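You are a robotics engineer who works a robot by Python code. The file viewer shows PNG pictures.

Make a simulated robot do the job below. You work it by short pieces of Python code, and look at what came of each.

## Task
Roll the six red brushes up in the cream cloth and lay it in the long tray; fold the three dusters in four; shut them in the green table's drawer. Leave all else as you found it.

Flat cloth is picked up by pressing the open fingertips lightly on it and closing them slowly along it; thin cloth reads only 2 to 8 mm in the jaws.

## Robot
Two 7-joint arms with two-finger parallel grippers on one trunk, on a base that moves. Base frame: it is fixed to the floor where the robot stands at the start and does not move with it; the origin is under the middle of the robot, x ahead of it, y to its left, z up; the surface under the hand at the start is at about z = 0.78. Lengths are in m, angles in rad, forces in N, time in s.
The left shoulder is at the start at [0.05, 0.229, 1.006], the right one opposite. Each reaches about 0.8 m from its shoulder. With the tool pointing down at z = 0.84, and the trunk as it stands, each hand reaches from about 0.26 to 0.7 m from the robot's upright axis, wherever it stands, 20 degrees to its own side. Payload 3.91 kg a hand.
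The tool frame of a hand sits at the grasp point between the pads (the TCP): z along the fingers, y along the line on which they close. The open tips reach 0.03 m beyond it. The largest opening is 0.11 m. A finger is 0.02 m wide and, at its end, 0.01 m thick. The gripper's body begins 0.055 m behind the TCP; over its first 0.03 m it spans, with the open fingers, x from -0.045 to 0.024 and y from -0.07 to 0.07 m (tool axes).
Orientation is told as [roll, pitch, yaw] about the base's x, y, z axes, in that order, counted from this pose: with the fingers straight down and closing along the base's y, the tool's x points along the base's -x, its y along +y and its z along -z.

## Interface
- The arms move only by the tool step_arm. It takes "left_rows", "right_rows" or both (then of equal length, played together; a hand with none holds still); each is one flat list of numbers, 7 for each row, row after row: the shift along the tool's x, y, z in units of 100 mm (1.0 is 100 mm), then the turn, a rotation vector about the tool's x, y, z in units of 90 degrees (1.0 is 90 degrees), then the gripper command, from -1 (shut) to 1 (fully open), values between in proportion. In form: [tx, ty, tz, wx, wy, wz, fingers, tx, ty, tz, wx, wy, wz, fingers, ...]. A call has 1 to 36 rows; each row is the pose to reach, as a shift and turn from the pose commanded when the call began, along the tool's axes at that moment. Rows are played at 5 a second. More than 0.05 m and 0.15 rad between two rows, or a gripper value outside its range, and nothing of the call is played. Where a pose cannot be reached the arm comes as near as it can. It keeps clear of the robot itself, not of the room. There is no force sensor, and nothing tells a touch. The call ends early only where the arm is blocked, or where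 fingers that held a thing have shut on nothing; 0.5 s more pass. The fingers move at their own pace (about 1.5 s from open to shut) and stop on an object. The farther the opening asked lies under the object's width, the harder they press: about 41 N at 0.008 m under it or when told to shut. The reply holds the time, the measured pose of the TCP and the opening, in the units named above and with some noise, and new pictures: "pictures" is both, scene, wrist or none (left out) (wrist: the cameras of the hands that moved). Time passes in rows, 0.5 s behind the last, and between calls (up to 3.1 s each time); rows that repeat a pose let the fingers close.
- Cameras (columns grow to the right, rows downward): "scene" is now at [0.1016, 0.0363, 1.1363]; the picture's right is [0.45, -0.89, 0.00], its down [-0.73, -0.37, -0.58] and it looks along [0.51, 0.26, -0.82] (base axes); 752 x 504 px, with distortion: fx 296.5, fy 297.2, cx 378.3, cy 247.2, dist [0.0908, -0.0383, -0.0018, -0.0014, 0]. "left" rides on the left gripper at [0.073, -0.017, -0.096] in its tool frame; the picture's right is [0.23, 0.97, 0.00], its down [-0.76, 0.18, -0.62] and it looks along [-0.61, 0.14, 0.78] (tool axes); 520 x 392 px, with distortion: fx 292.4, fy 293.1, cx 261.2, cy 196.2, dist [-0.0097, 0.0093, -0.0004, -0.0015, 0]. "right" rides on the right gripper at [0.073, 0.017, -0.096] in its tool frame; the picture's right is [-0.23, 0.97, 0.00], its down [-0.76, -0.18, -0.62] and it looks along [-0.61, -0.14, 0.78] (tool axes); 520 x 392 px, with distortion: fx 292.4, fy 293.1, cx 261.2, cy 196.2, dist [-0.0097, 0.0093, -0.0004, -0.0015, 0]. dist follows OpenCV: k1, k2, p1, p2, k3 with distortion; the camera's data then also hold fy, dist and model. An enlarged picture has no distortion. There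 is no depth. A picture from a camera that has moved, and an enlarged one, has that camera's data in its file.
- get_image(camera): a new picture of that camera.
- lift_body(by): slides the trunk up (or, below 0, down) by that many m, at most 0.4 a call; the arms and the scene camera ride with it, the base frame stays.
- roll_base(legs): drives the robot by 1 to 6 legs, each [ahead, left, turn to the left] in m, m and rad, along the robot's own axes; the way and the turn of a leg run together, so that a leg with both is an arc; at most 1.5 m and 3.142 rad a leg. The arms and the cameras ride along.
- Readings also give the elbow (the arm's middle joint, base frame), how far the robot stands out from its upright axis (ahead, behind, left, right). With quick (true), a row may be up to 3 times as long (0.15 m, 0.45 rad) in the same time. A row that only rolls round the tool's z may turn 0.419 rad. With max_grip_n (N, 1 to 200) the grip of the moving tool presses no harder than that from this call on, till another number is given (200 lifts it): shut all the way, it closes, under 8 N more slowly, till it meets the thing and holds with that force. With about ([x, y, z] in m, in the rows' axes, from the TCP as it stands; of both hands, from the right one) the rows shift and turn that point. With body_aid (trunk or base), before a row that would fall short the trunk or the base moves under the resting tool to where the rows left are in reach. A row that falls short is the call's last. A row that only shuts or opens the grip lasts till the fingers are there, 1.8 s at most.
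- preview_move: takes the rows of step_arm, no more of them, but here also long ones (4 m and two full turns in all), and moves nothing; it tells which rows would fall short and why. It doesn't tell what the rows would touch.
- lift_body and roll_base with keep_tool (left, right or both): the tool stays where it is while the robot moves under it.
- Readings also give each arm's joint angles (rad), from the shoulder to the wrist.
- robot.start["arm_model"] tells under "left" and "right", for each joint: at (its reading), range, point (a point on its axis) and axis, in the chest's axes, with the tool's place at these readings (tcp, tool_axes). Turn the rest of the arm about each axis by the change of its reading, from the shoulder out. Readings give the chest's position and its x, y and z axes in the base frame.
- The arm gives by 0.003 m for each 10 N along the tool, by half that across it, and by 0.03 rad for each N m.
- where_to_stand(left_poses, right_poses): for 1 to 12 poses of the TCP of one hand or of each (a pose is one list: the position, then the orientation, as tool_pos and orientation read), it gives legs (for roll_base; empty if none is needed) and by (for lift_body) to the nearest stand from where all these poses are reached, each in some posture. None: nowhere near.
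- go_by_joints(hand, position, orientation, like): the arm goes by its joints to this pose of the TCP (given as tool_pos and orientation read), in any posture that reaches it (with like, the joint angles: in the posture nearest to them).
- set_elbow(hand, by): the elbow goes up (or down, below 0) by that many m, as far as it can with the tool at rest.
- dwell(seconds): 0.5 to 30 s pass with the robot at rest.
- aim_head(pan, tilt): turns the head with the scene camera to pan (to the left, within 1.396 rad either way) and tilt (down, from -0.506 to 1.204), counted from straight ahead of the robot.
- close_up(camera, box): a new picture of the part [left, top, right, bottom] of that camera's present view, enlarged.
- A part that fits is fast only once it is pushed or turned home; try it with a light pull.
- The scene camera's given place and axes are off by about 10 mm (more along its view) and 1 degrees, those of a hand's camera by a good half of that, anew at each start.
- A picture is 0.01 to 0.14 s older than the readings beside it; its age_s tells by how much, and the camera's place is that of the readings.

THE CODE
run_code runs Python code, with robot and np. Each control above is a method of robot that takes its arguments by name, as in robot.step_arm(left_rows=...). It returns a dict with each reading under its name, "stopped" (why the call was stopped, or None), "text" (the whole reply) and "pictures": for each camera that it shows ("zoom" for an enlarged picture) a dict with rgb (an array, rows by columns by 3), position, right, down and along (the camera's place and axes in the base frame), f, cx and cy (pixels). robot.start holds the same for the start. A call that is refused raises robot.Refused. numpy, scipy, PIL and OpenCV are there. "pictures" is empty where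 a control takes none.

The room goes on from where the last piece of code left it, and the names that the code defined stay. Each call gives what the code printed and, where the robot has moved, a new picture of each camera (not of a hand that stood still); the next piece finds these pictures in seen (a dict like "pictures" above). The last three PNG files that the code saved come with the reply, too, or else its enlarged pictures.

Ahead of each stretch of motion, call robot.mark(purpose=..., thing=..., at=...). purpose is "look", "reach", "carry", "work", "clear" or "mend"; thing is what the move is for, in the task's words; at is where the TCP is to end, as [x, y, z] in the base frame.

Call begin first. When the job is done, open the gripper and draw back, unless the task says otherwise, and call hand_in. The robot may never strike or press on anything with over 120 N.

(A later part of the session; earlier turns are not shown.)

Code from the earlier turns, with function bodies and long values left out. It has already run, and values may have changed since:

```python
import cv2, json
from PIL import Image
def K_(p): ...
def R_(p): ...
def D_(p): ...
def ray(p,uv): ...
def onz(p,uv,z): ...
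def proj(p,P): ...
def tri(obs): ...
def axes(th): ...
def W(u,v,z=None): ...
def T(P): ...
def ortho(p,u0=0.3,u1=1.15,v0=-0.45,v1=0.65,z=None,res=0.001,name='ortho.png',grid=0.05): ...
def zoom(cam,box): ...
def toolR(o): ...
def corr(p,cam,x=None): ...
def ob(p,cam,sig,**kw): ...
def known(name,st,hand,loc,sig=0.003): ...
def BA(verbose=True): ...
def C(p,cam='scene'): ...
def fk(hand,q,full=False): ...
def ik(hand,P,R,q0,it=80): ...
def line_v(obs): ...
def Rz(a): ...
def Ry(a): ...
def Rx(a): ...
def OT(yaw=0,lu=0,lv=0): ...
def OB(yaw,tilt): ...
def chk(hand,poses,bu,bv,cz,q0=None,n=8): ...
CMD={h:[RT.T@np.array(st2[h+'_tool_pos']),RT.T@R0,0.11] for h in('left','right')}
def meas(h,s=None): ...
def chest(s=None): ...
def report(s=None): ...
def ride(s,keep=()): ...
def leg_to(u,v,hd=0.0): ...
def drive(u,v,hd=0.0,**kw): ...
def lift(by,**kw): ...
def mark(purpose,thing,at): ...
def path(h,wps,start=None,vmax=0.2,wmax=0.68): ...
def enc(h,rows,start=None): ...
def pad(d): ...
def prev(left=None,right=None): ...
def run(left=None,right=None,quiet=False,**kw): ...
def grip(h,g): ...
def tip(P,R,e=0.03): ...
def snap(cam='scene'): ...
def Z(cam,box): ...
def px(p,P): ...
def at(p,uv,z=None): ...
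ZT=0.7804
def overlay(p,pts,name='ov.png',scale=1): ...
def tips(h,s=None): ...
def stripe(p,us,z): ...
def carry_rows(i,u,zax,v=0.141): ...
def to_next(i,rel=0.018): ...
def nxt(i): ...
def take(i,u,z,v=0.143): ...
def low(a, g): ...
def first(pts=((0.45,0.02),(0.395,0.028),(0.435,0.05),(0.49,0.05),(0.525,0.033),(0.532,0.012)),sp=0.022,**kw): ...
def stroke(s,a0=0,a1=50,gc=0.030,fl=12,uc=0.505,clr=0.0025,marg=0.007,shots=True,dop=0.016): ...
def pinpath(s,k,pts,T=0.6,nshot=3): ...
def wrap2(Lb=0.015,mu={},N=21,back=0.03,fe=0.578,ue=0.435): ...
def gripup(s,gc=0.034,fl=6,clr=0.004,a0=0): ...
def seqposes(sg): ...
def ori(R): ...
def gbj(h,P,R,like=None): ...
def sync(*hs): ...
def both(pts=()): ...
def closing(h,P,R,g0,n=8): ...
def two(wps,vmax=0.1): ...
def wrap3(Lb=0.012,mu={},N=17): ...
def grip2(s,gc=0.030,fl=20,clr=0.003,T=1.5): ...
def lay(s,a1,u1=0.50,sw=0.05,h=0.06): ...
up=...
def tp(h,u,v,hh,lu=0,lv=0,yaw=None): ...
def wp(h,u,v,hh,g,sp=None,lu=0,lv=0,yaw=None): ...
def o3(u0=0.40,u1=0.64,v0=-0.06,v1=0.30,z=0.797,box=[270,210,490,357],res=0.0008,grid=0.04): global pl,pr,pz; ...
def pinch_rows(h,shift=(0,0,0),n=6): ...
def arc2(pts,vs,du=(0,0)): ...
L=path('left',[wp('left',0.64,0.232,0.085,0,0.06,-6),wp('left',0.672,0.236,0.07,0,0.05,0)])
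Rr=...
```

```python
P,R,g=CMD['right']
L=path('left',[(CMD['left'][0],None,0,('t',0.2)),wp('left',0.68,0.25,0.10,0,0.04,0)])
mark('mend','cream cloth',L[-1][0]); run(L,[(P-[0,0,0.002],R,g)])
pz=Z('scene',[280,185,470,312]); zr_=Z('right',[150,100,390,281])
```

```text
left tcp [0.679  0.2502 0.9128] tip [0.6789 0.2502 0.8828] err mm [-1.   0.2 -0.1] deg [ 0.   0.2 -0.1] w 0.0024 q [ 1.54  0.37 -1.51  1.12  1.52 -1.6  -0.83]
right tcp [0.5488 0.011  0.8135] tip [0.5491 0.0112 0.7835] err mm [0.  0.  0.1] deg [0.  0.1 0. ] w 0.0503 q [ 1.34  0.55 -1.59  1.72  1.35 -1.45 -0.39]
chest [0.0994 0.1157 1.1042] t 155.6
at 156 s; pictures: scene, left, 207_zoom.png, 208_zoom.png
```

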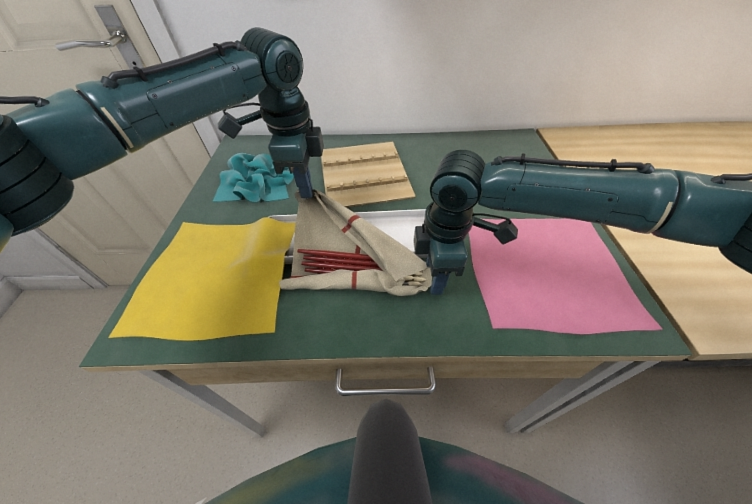

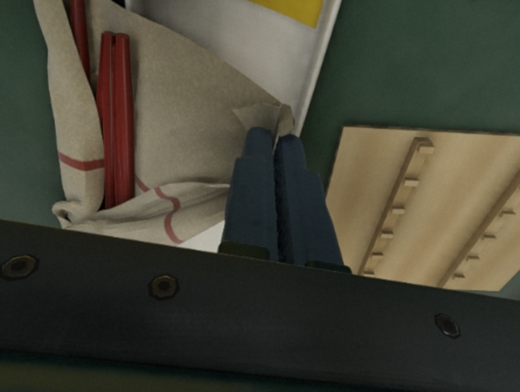

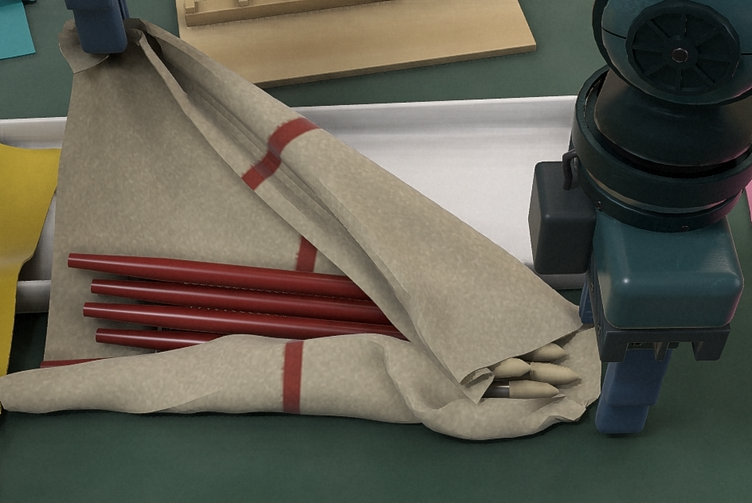

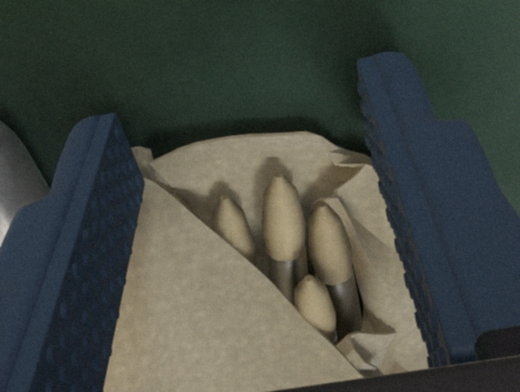

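```python
pz=Z('scene',[365,255,440,305]); pr=snap('right'); zl_=Z('left',[30,150,200,278])
print(at(pz,(376,250),0.80))
Image.fromarray(pz['rgb']).save('z.png'); Image.fromarray(up(pr['rgb'],1.6)).save('z2.png'); Image.fromarray(up(zl_['rgb'],1.4)).save('z3.png')
```

```text
[0.5365 0.0764 0.8   ]
at 156 s; pictures: z.png, z2.png, z3.png
```

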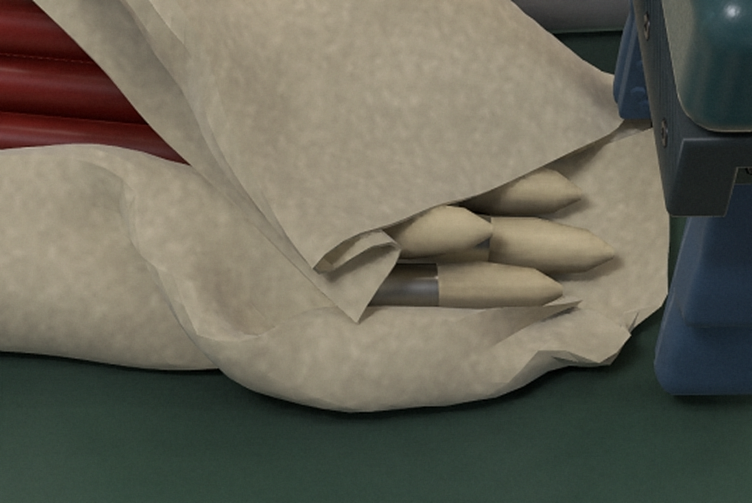

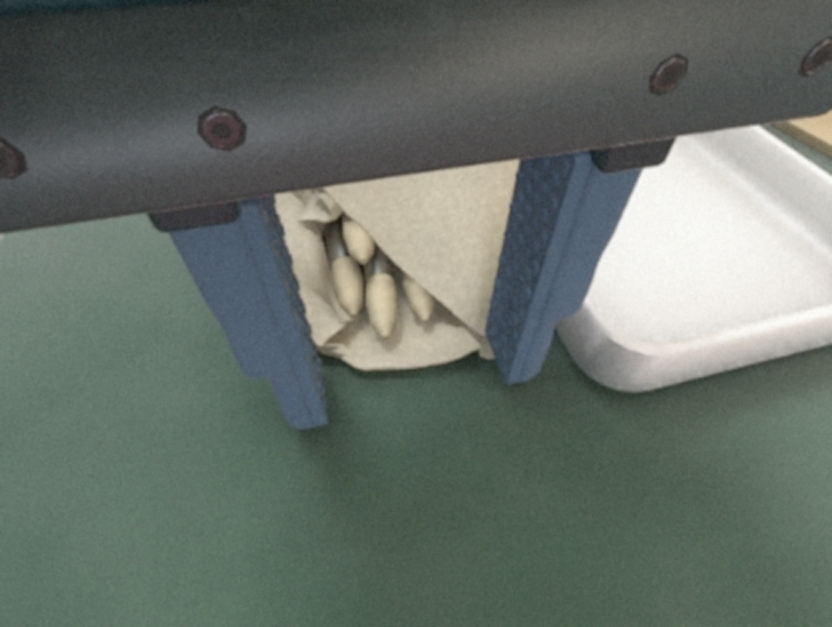

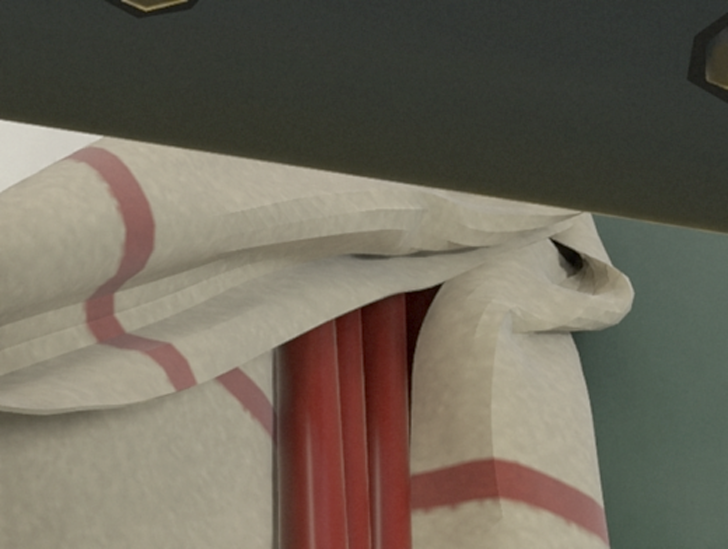

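```python
L=path('left',[(CMD['left'][0],None,0,('t',0.4)),wp('left',0.672,0.243,0.095,0,0.04,0)])
Rr=path('right',[wp('right',0.548,0.012,0.05,0.05,0.08),wp('right',0.555,0.06,0.075,0.055,0.08,0,0,50)])
mark('mend','cream cloth',Rr[-1][0]); run(L,Rr)
pz=Z('scene',[330,225,450,305]); zr_=Z('right',[130,0,430,226]); zl_=Z('left',[20,120,240,286])
```

```text
left tcp [0.6714 0.2427 0.9079] tip [0.6713 0.2427 0.8779] err mm [-0.6 -0.3  0. ] deg [ 0.   0.2 -0.3] w 0.0024 q [ 1.52  0.38 -1.51  1.16  1.52 -1.6  -0.79]
right tcp [0.5557 0.0602 0.8841] tip [0.5557 0.0601 0.8541] err mm [ 0.7  0.2 -0.3] deg [-0.2 -0.   0.1] w 0.0534 q [ 1.44  0.4  -1.5   1.65  1.45 -1.61  0.37]
chest [0.0994 0.1156 1.1045] t 158.0
at 158 s; pictures: scene, right, left, 214_zoom.png, 215_zoom.png, 216_zoom.png
```

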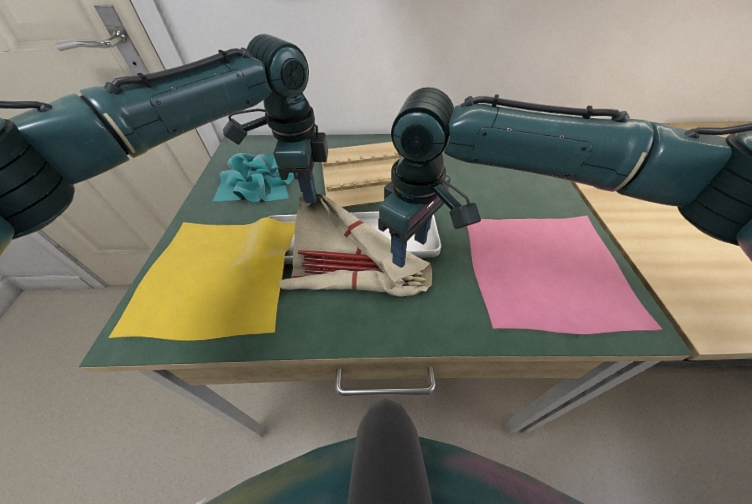

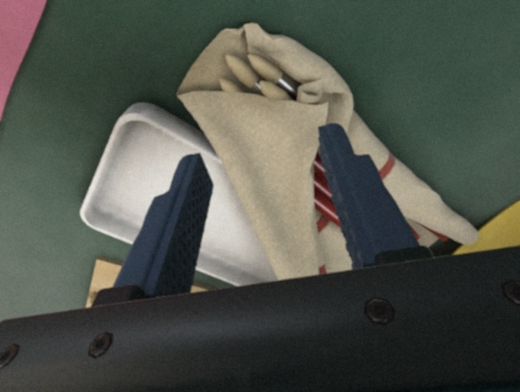

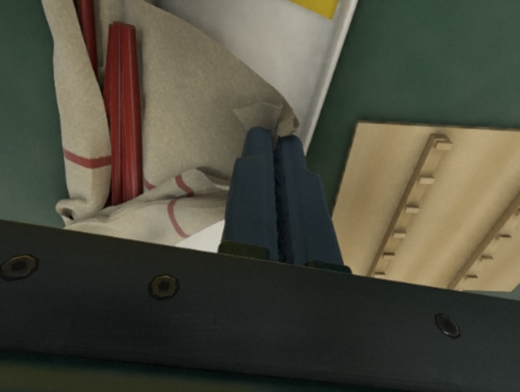

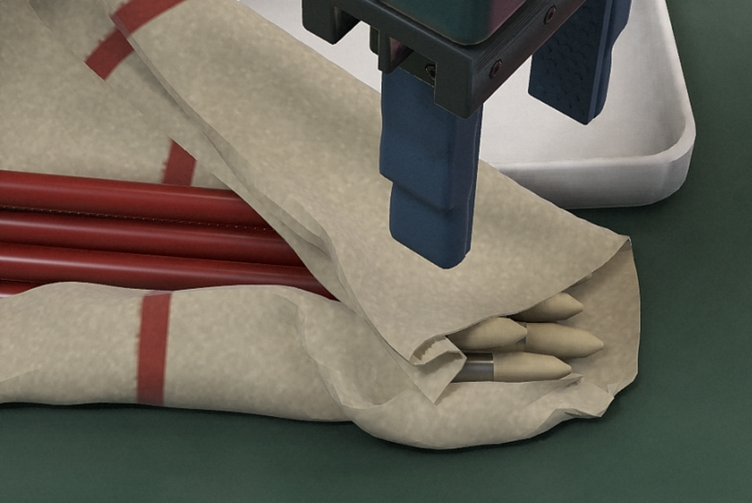

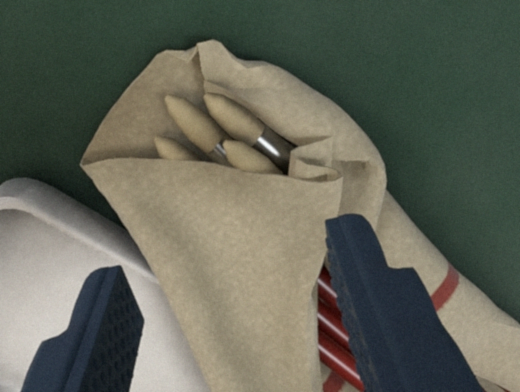

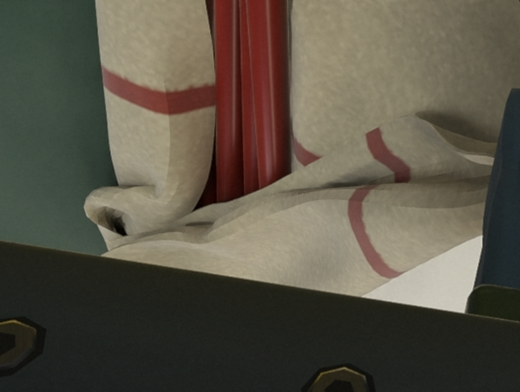

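```python
def tt(n,*o):
    P,e=tri(o); P=T(P); print(n,P[:2],'h %.4f'%(P[2]-ZT),'res %.1f'%(max(e)*1e3)); return P
tt('F',(pz,(630,238)),(zr_,(81,163)))
tt('pleat',(pz,(410,361)),(zr_,(342,178)))
tt('pleat2',(pz,(465,358)),(zr_,(291,150)))
tt('corner',(pz,(435,403)),(zr_,(332,137)))
tt('tip front',(pz,(583,309)),(zr_,(157,138)))
tt('tip mid',(pz,(603,346)),(zr_,(167,97)))
tt('tip rear',(pz,(571,371)),(zr_,(206,95)))
tt('tip top',(pz,(526,333)),(zr_,(225,143)))
tt('stripe edge',(pz,(96,73)),(zl_,(375,131)))
```

```text
F [0.5838 0.0156] h 0.0045 res 2.8
pleat [0.5237 0.0887] h 0.0283 res 1.8
pleat2 [0.529  0.0718] h 0.0205 res 2.8
corner [0.5177 0.0812] h 0.0156 res 2.3
tip front [0.5585 0.0335] h 0.0031 res 2.2
tip mid [0.5438 0.029 ] h 0.0048 res 2.4
tip rear [0.535  0.0396] h 0.0050 res 2.4
tip top [0.5421 0.053 ] h 0.0143 res 2.4
stripe edge [0.6216 0.1795] h 0.0495 res 3.1
at 158 s; pictures: none, as the robot has not moved
```

```python
Rr=path('right',[wp('right',0.535,0.087,0.045,0.044,0.06),wp('right',0.535,0.088,0.0225,0.044,0.035)])
mark('mend','cream cloth',Rr[-1][0]); run(right=Rr)
zr1=Z('right',[150,40,390,221])
run(right=pinch_rows('right',(0.001,0,0),7),max_grip_n=15)
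zr_=Z('right',[150,40,390,221])
```

```text
left tcp [0.6715 0.2428 0.9079] tip [0.6714 0.2428 0.8779] err mm [-0.5 -0.2  0. ] deg [ 0.   0.2 -0.3] w 0.0024 q [ 1.52  0.38 -1.51  1.16  1.52 -1.6  -0.79]
right tcp [0.5352 0.0877 0.8317] tip [0.5351 0.0876 0.8017] err mm [ 0.2 -0.3 -0.2] deg [-0.1  0.2 -0.1] w 0.0445 q [ 1.36  0.33 -1.57  1.65  1.37 -1.52 -0.26]
chest [0.0994 0.1157 1.1045] t 160.2
left tcp [0.6715 0.2428 0.9079] tip [0.6714 0.2428 0.8779] err mm [-0.5 -0.2  0. ] deg [ 0.   0.2 -0.3] w 0.0024 q [ 1.52  0.38 -1.51  1.16  1.52 -1.6  -0.79]
right tcp [0.5359 0.0881 0.832 ] tip [0.5358 0.0881 0.802 ] err mm [-0.1  0.1  0.1] deg [-0.1  0.2 -0.1] w 0.0024 q [ 1.38  0.33 -1.59  1.64  1.38 -1.51 -0.25]
chest [0.0994 0.1157 1.1039] t 168.7
at 169 s; pictures: scene, right, 219_zoom.png, 221_zoom.png
```

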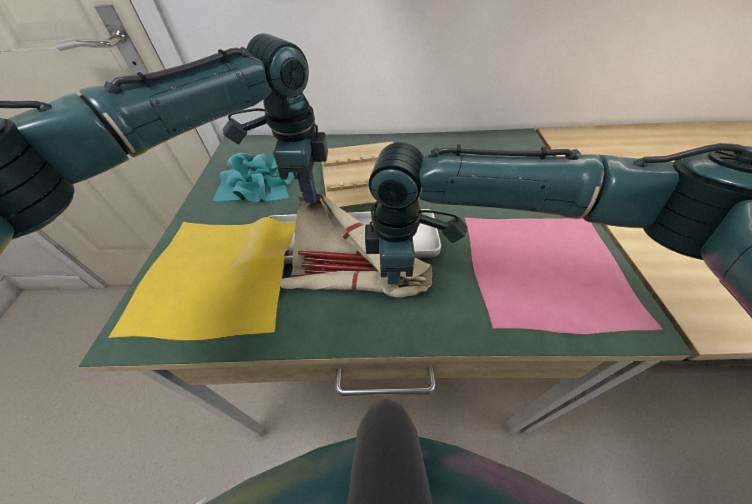

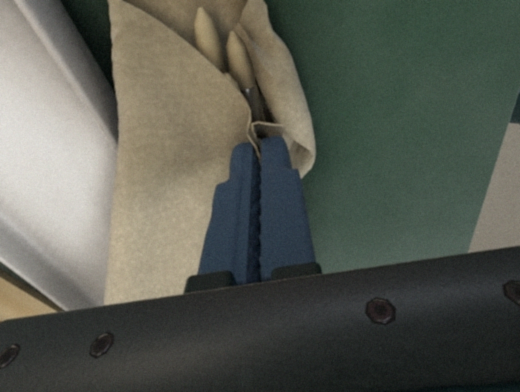

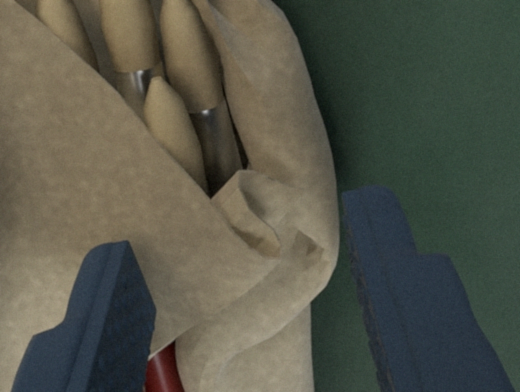

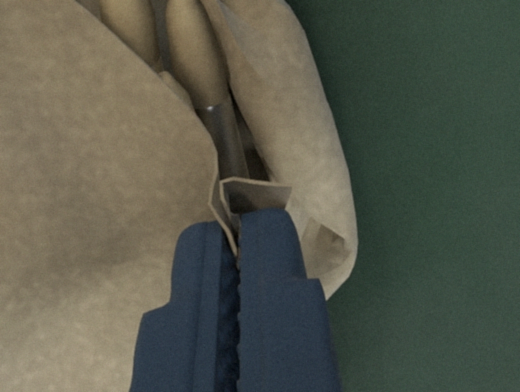

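```python
Rr=path('right',[wp('right',0.54,0.083,0.045,0,0.04),wp('right',0.575,0.05,0.082,0,0.07),wp('right',0.63,0.018,0.085,0,0.08),wp('right',0.655,0.008,0.075,0,0.06)])
L=path('left',[wp('left',0.665,0.243,0.09,0,('t',2.0))])
mark('mend','cream cloth',Rr[-1][0]); run(L,Rr,max_grip_n=30)
pz=Z('scene',[270,190,470,323])
```

```text
left tcp [0.664  0.242  0.9031] tip [0.6639 0.242  0.8731] err mm [-1.  -1.   0.2] deg [ 0.   0.2 -0.3] w 0.0024 q [ 1.52  0.4  -1.51  1.21  1.51 -1.59 -0.77]
right tcp [0.655  0.008  0.8839] tip [0.655  0.0081 0.8539] err mm [-0.  -0.  -0.5] deg [0.1 0.  0.1] w 0.002 q [ 1.48  0.37 -1.51  1.23  1.48 -1.56 -0.71]
chest [0.0994 0.1157 1.1042] t 172.1
at 172 s; pictures: scene, right, left, 224_zoom.png
```

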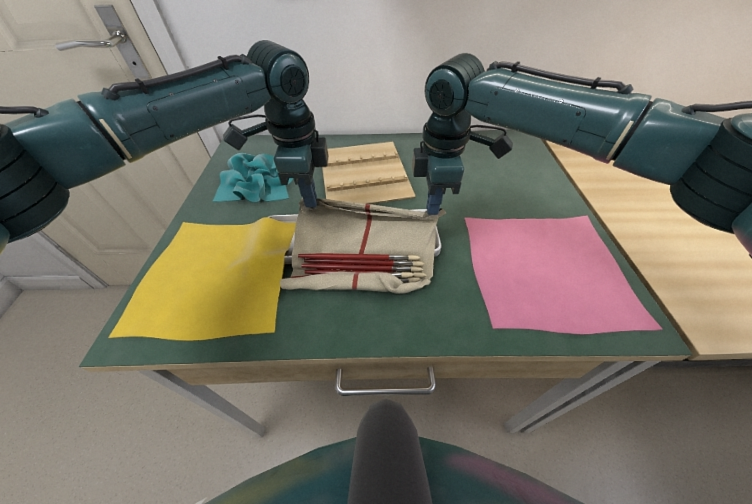

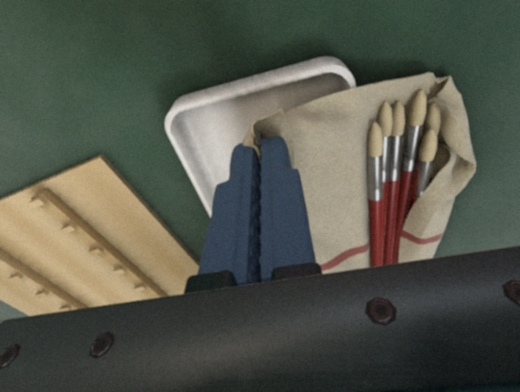

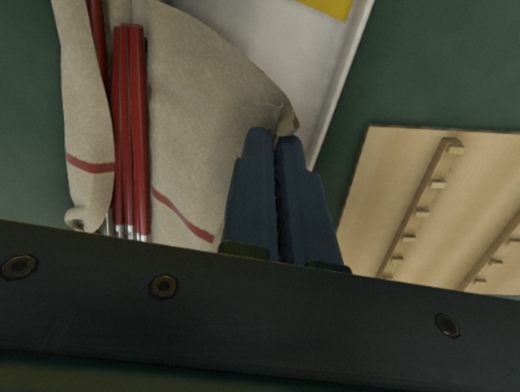

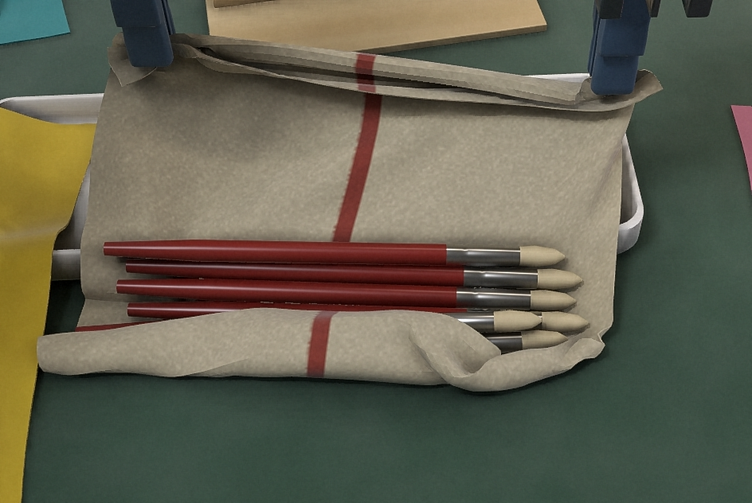

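```python
L=path('left',[wp('left',0.688,0.247,0.045,0,0.06,-8),wp('left',0.686,0.25,0.014,0,0.04,-10)])
Rr=path('right',[wp('right',0.682,0.016,0.042,0,0.05,-8),wp('right',0.682,0.022,0.014,0,0.04,-10)])
prev(L,Rr)
mark('mend','cream cloth',Rr[-1][0]); run(L,Rr,quiet=True)
L=path('left',[wp('left',0.684,0.25,0.015,0.018,('t',0.6),-10),wp('left',0.69,0.25,0.05,0.03,0.05,-5),wp('left',0.62,0.245,0.09,0.05,0.1)])
Rr=path('right',[wp('right',0.680,0.022,0.015,0.018,('t',0.6),-10),wp('right',0.688,0.022,0.05,0.03,0.05,-5),wp('right',0.62,0.03,0.09,0.05,0.1)])
run(L,Rr)
pz=Z('scene',[270,195,470,328])
```

```text
9 rows: every row is in reach
left tcp [0.6188 0.2454 0.9035] tip [0.6187 0.2454 0.8735] err mm [-1.2  0.4  0.6] deg [ 0.   0.1 -0.1] w 0.0496 q [ 1.52  0.51 -1.53  1.47  1.53 -1.58 -0.62]
right tcp [0.621  0.0295 0.8994] tip [0.621  0.0294 0.8694] err mm [ 1.  -0.5  0. ] deg [-0.1  0.  -0.1] w 0.0503 q [ 1.5   0.39 -1.51  1.39  1.5  -1.6  -0.57]
chest [0.0995 0.1155 1.1033] t 178.2
at 178 s; pictures: scene, right, left, 229_zoom.png
```

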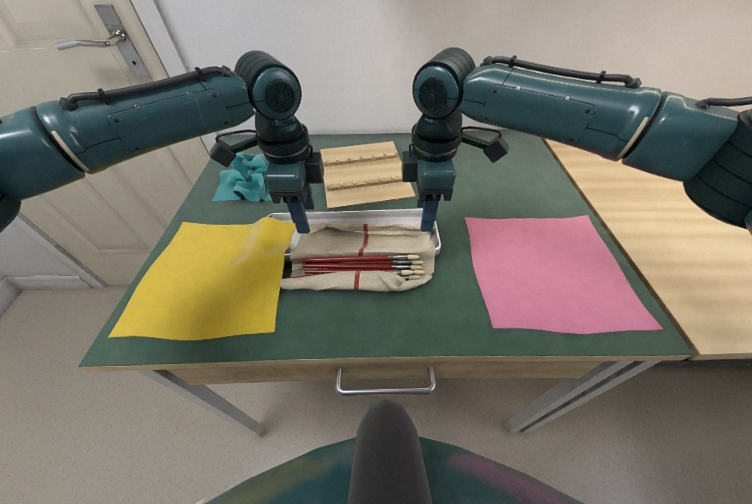

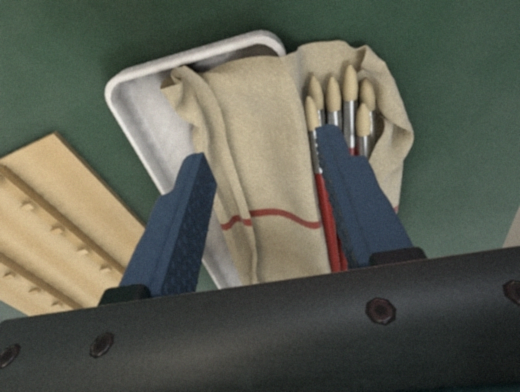

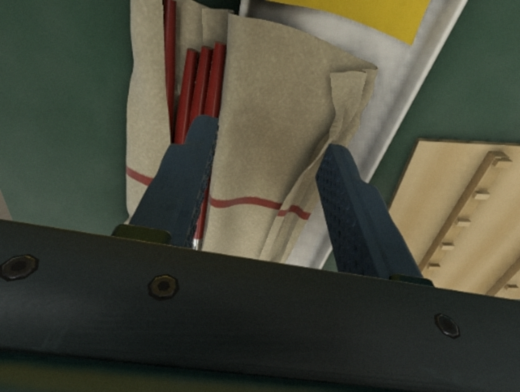

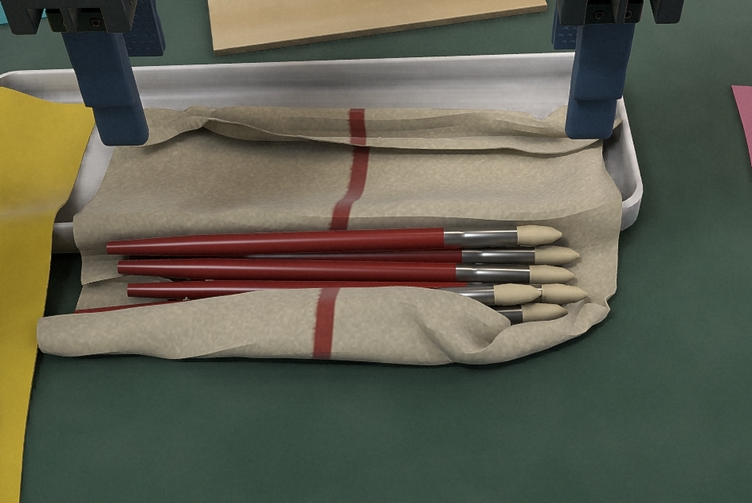

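```python
L=path('left',[wp('left',0.528,0.24,0.055,0.04,0.12)]); Rr=path('right',[wp('right',0.528,0.055,0.055,0.04,0.12)])
mark('mend','cream cloth',Rr[-1][0]); run(L,Rr)
zl_=Z('left',[150,0,400,188]); zr_=Z('right',[130,0,380,188])
ims=[ortho(p,u0=0.48,u1=0.62,v0=-0.02,v1=0.32,res=0.0003,grid=0.02,z=0.797,name=None) for p in (pz,)]
Image.fromarray(ims[0]).save('o.png'); Image.fromarray(np.hstack([up(zl_['rgb'],1.3),up(zr_['rgb'],1.3)])).save('ends.png')
```

```text
left tcp [0.5269 0.2402 0.8681] tip [0.5269 0.2403 0.8381] err mm [-1.1  0.2  0.2] deg [ 0.2 -0.  -0.1] w 0.0394 q [ 1.44  0.65 -1.56  1.87  1.45 -1.54 -0.35]
right tcp [0.5291 0.0543 0.8646] tip [0.529  0.0542 0.8346] err mm [ 1.1 -0.7  0.2] deg [-0.2  0.2 -0.1] w 0.0391 q [ 1.43  0.45 -1.55  1.76  1.44 -1.56 -0.26]
chest [0.0992 0.1154 1.1042] t 179.8
at 180 s; pictures: scene, right, left, o.png, ends.png
```

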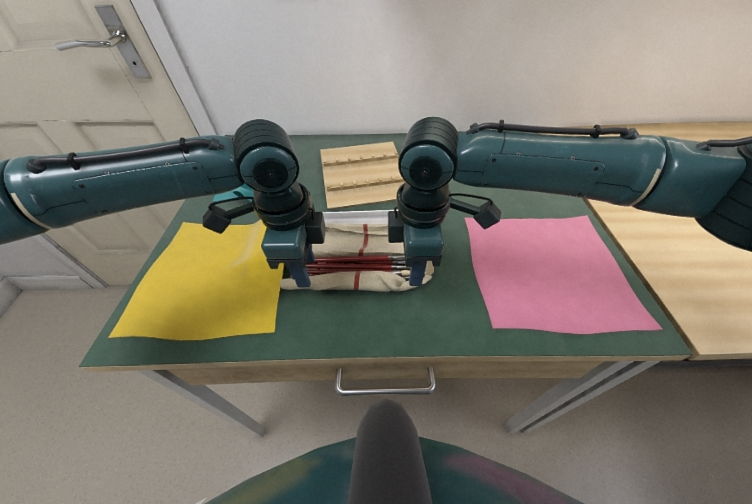

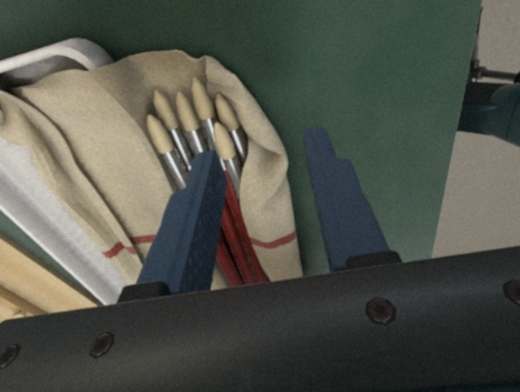

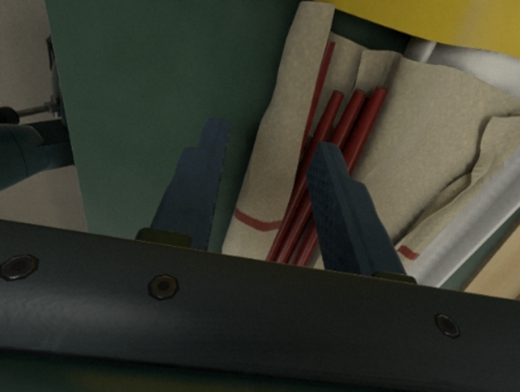

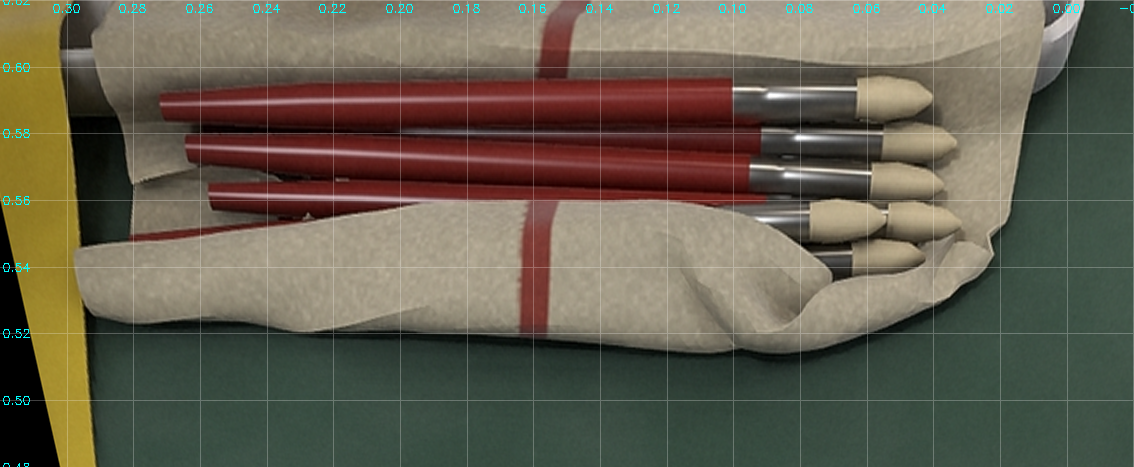

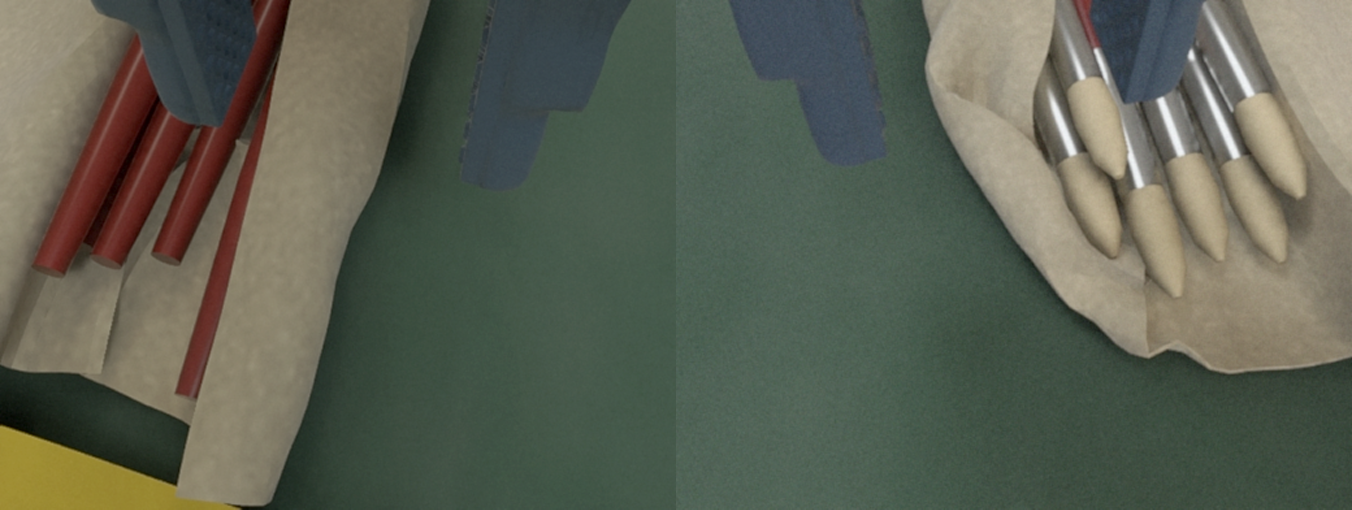

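```python
pl=snap('left'); pr=snap('right'); pz=Z('scene',[275,250,445,305])
def stripe_pts(p,ymin=0,ymax=10000):
    im=p['rgb'].astype(float); return im
ims=[up(Z('left',[200,170,320,260])['rgb'],1.2),up(Z('right',[220,190,340,280])['rgb'],1.2)]
Image.fromarray(np.hstack(ims)).save('ends.png'); Image.fromarray(cv2.resize(pz['rgb'],None,fx=1.8,fy=1.8,interpolation=cv2.INTER_CUBIC)).save('z.png')
tt('stripe front',(pl,(281,222)),(pr,(254,241))); tt('stripe back',(pl,(235,211)),(pr,(297,236))); tt('stripe mid',(pl,(262,226)),(pr,(272,246)))
```

```text
stripe front [0.5579 0.153 ] h 0.0150 res 2.0
stripe back [0.5221 0.1551] h 0.0146 res 1.0
stripe mid [0.5429 0.1529] h 0.0232 res 1.7
at 180 s; pictures: ends.png, z.png
```

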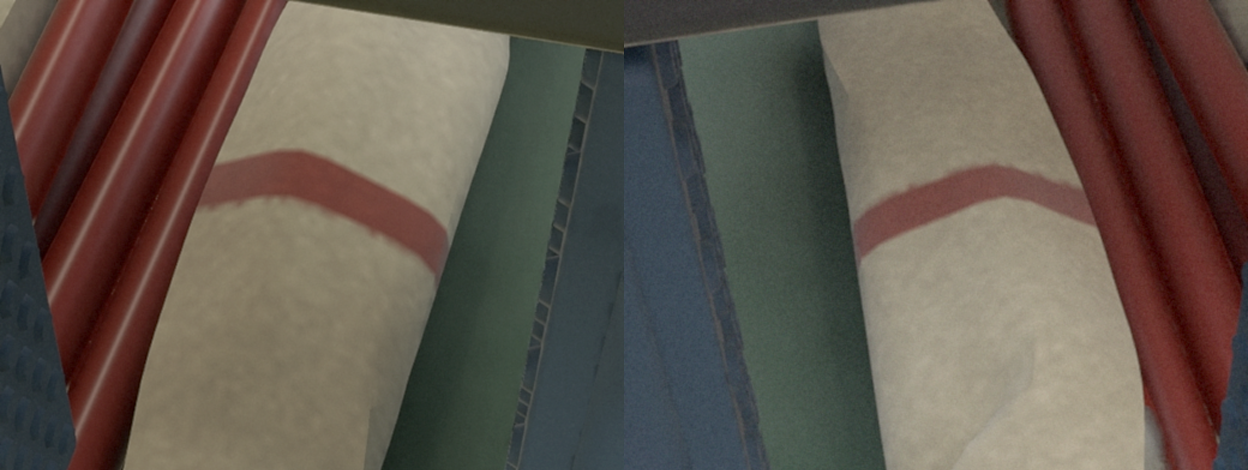

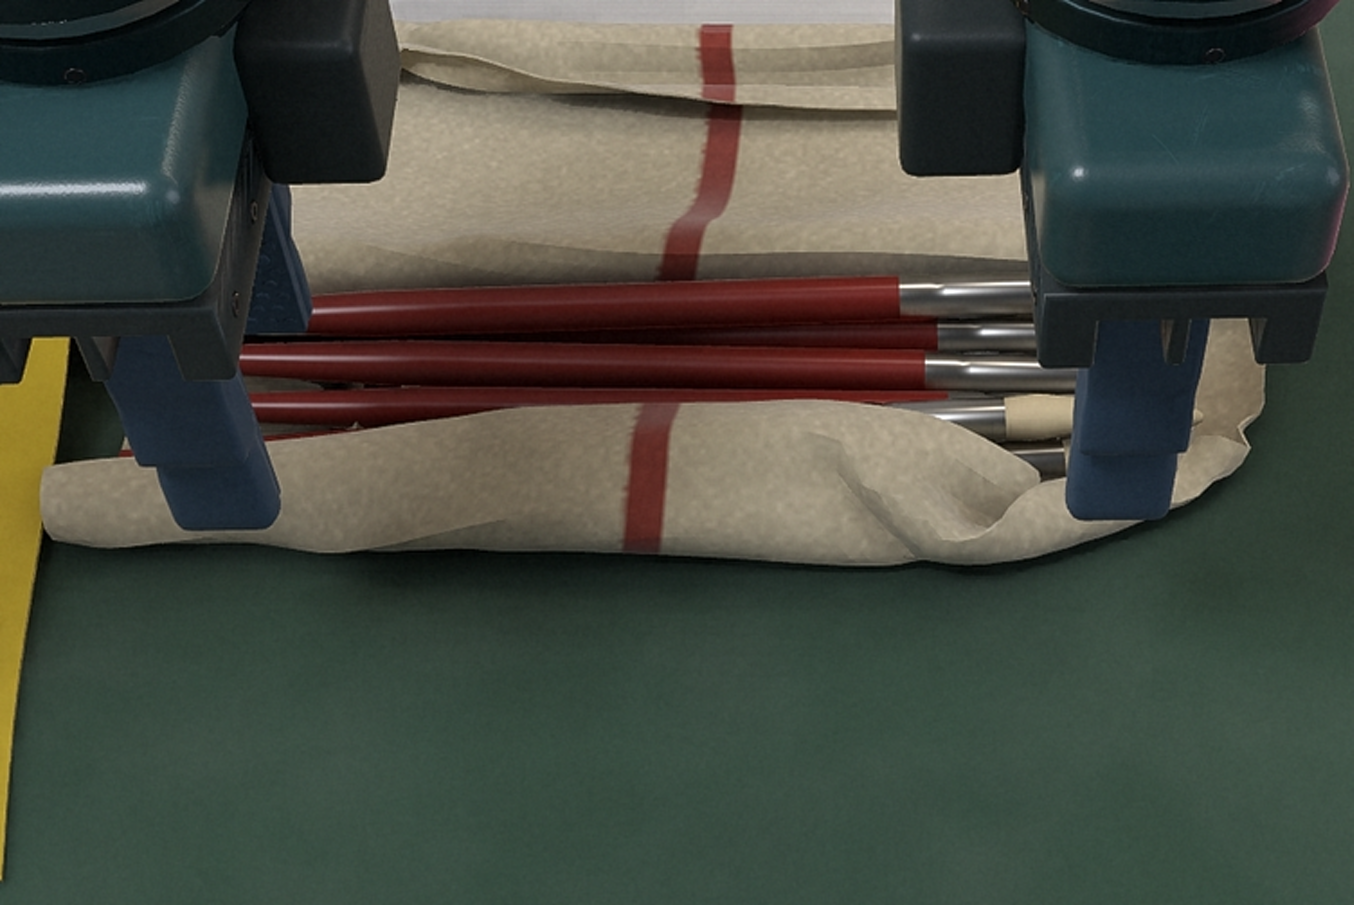

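```python
L=path('left',[wp('left',0.655,0.232,0.06,0.044,0.15)]); Rr=path('right',[wp('right',0.655,0.055,0.06,0.044,0.15)])
mark('mend','cream cloth',Rr[-1][0]); run(L,Rr)
pl=snap('left'); pr=snap('right'); pz=Z('scene',[275,200,445,300])
ims=[ortho(pl,u0=0.58,u1=0.73,v0=0.14,v1=0.31,res=0.0003,grid=0.02,z=0.79,name=None),ortho(pr,u0=0.58,u1=0.73,v0=-0.02,v1=0.15,res=0.0003,grid=0.02,z=0.79,name=None)]
Image.fromarray(np.hstack(ims)).save('o2.png'); Image.fromarray(pz['rgb']).save('z.png')
```

```text
left tcp [0.6543 0.2316 0.8727] tip [0.6542 0.2316 0.8427] err mm [-0.7 -0.4 -0.2] deg [ 0.   0.2 -0.3] w 0.0425 q [ 1.47  0.39 -1.54  1.24  1.48 -1.54 -0.72]
right tcp [0.656  0.055  0.8688] tip [0.6558 0.0548 0.8388] err mm [ 1.  -0.  -0.6] deg [-0.2  0.4 -0.1] w 0.0422 q [ 1.45  0.23 -1.51  1.12  1.46 -1.55 -0.68]
chest [0.0992 0.1154 1.1044] t 181.4
at 181 s; pictures: scene, right, left, o2.png, z.png
```

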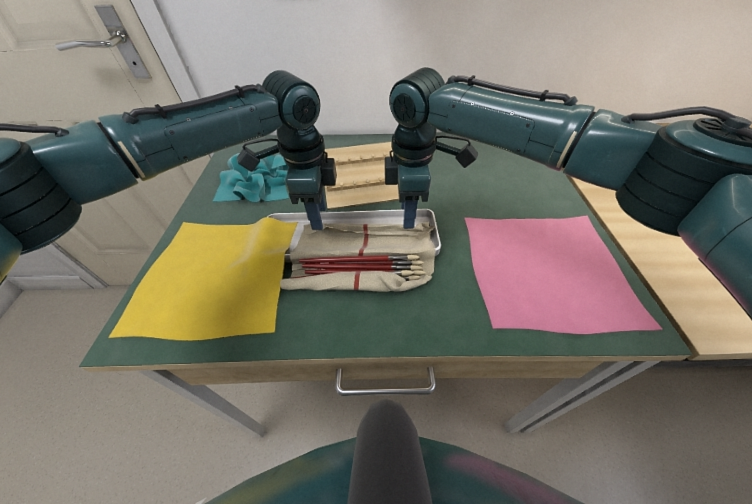

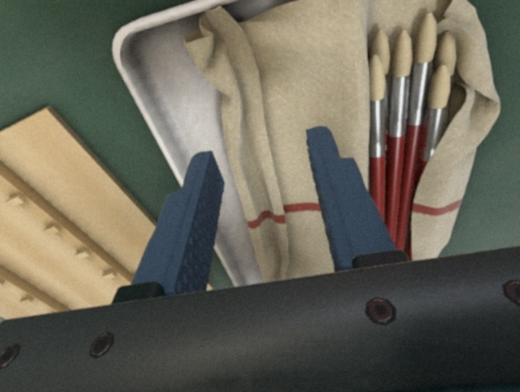

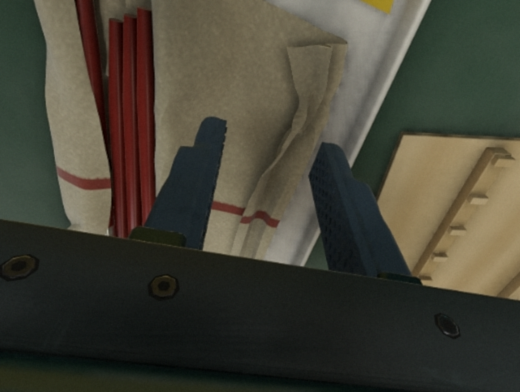

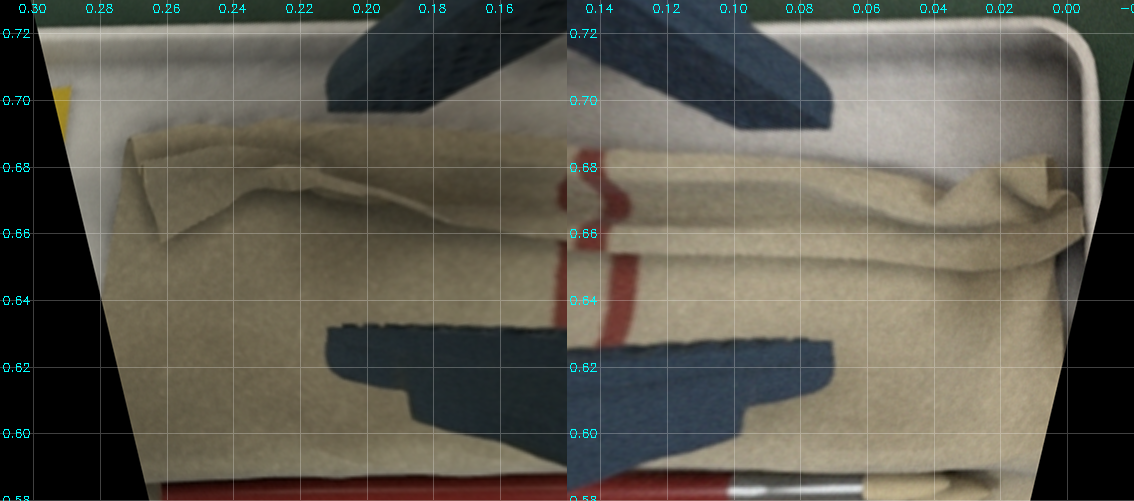

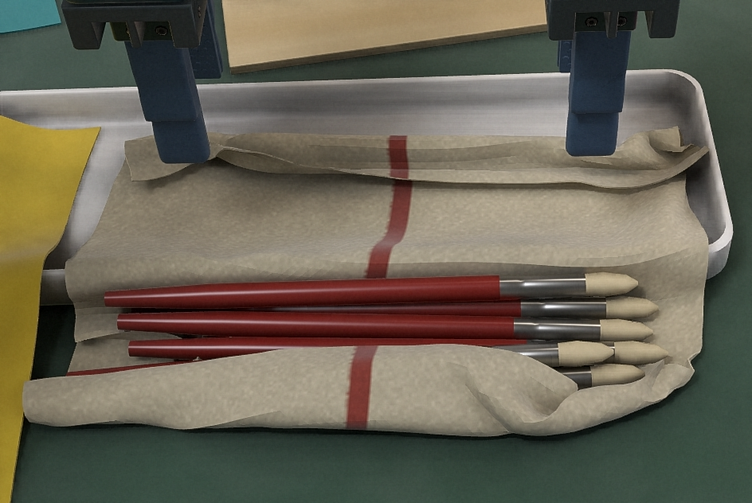

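```python
tt('stripe edge',(pz,(401,180)),(pr,(286,221)),(pl,(241,221))); tt('left crest',(pz,(221,148)),(pl,(301,110))); tt('left corner',(pz,(132,179)),(pl,(288,47)));tt('right corner',(pz,(709,151)),(pr,(217,7)))
```

```text
stripe edge [0.6544 0.1403] h 0.0189 res 3.7
left crest [0.6754 0.2311] h 0.0184 res 1.7
left corner [0.6553 0.2663] h 0.0229 res 2.5
right corner [ 0.6606 -0.0026] h 0.0243 res 3.4
at 181 s; pictures: none, as the robot has not moved
```

```python
L=path('left',[wp('left',0.673,0.228,0.035,0.026,('t',0.6)),wp('left',0.674,0.228,0.011,0.026,0.04)])
Rr=path('right',[wp('right',0.654,0.055,0.035,0.026,('t',0.6)),wp('right',0.654,0.055,0.011,0.026,0.04)])
mark('mend','cream cloth',Rr[-1][0]); run(L,Rr,max_grip_n=30,quiet=True)
run(grip('left',0),grip('right',0))
zl_=Z('left',[170,30,370,181]); zr_=Z('right',[160,30,360,181])
```

```text
left tcp [0.6737 0.2269 0.8239] tip [0.6734 0.2268 0.7939] err mm [-0.3 -1.1  0. ] deg [-0.1  0.4 -0.1] w 0.002 q [ 1.39  0.31 -1.55  1.07  1.44 -1.46 -0.81]
right tcp [0.6547 0.0544 0.8197] tip [0.6545 0.0544 0.7897] err mm [ 0.7 -0.6 -0.7] deg [-0.2  0.3 -0.1] w 0.0 q [ 1.38  0.22 -1.56  1.09  1.42 -1.46 -0.69]
chest [0.0994 0.1155 1.1047] t 184.4
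at 184 s; pictures: scene, right, left, 247_zoom.png, 248_zoom.png
```

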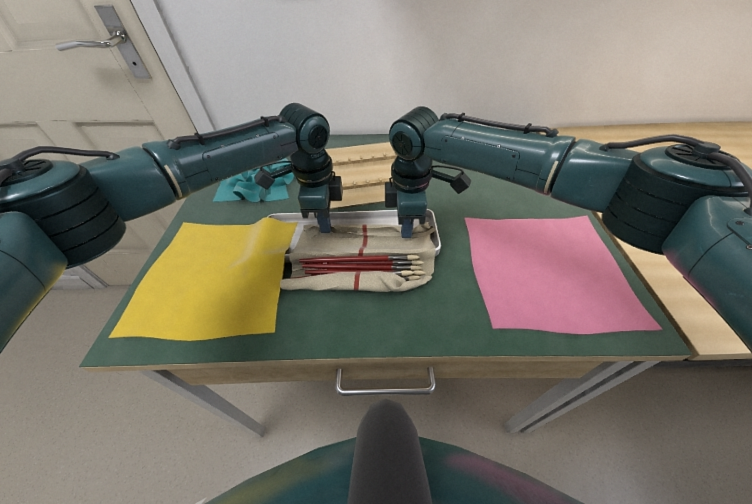

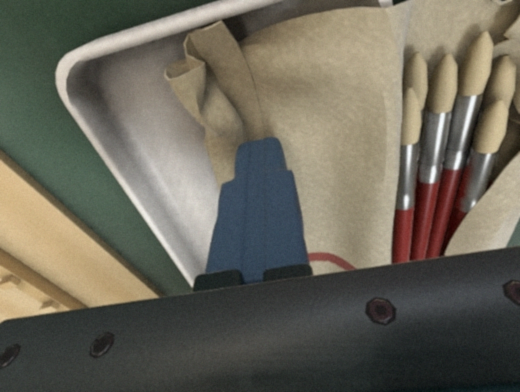

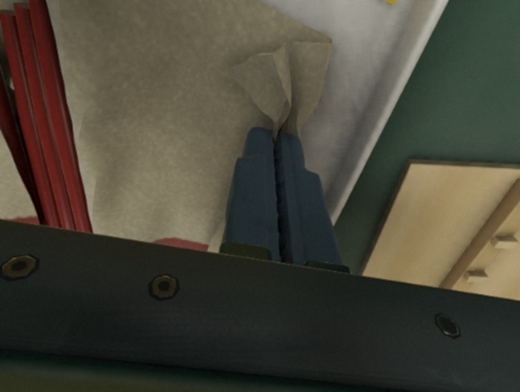

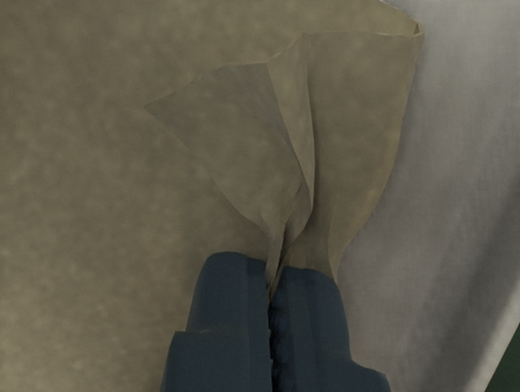

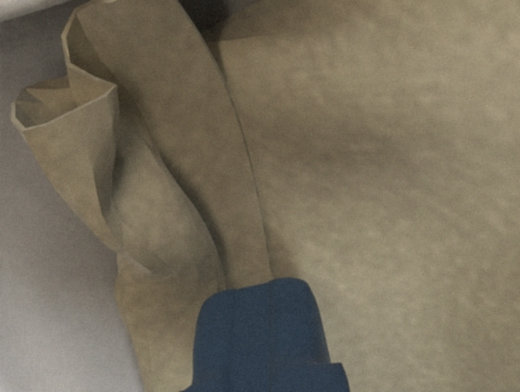

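```python
Rr=path('right',[wp('right',0.655,0.055,0.022,0.015,('t',0.4)),wp('right',0.656,0.055,0.022,0.034,('t',0.4)),wp('right',0.656,0.055,0.0065,0.034,0.03)])
mark('mend','cream cloth',Rr[-1][0]); run(right=Rr)
zr1=Z('right',[160,30,360,181])
run(right=grip('right',0))
zr_=Z('right',[160,30,360,181])
```

```text
left tcp [0.6736 0.2273 0.824 ] tip [0.6735 0.2272 0.794 ] err mm [-0.4 -0.7  0.1] deg [-0.1  0.3 -0.1] w 0.002 q [ 1.39  0.31 -1.55  1.07  1.44 -1.46 -0.81]
right tcp [0.6571 0.0544 0.8154] tip [0.657  0.0543 0.7854] err mm [ 1.1 -0.6 -0.5] deg [-0.2  0.3 -0.1] w 0.0343 q [ 1.37  0.21 -1.56  1.07  1.41 -1.46 -0.7 ]
chest [0.0995 0.1155 1.1047] t 186.4
left tcp [0.6737 0.2274 0.8239] tip [0.6735 0.2273 0.7939] err mm [-0.3 -0.6  0. ] deg [-0.2  0.3 -0.1] w 0.002 q [ 1.39  0.31 -1.55  1.07  1.44 -1.46 -0.81]
right tcp [0.657  0.0545 0.8155] tip [0.6568 0.0544 0.7855] err mm [ 1.  -0.5 -0.4] deg [-0.2  0.3  0.1] w 0.002 q [ 1.37  0.21 -1.56  1.07  1.41 -1.46 -0.7 ]
chest [0.0994 0.1155 1.1047] t 188.2
at 188 s; pictures: scene, right, 251_zoom.png, 253_zoom.png
```

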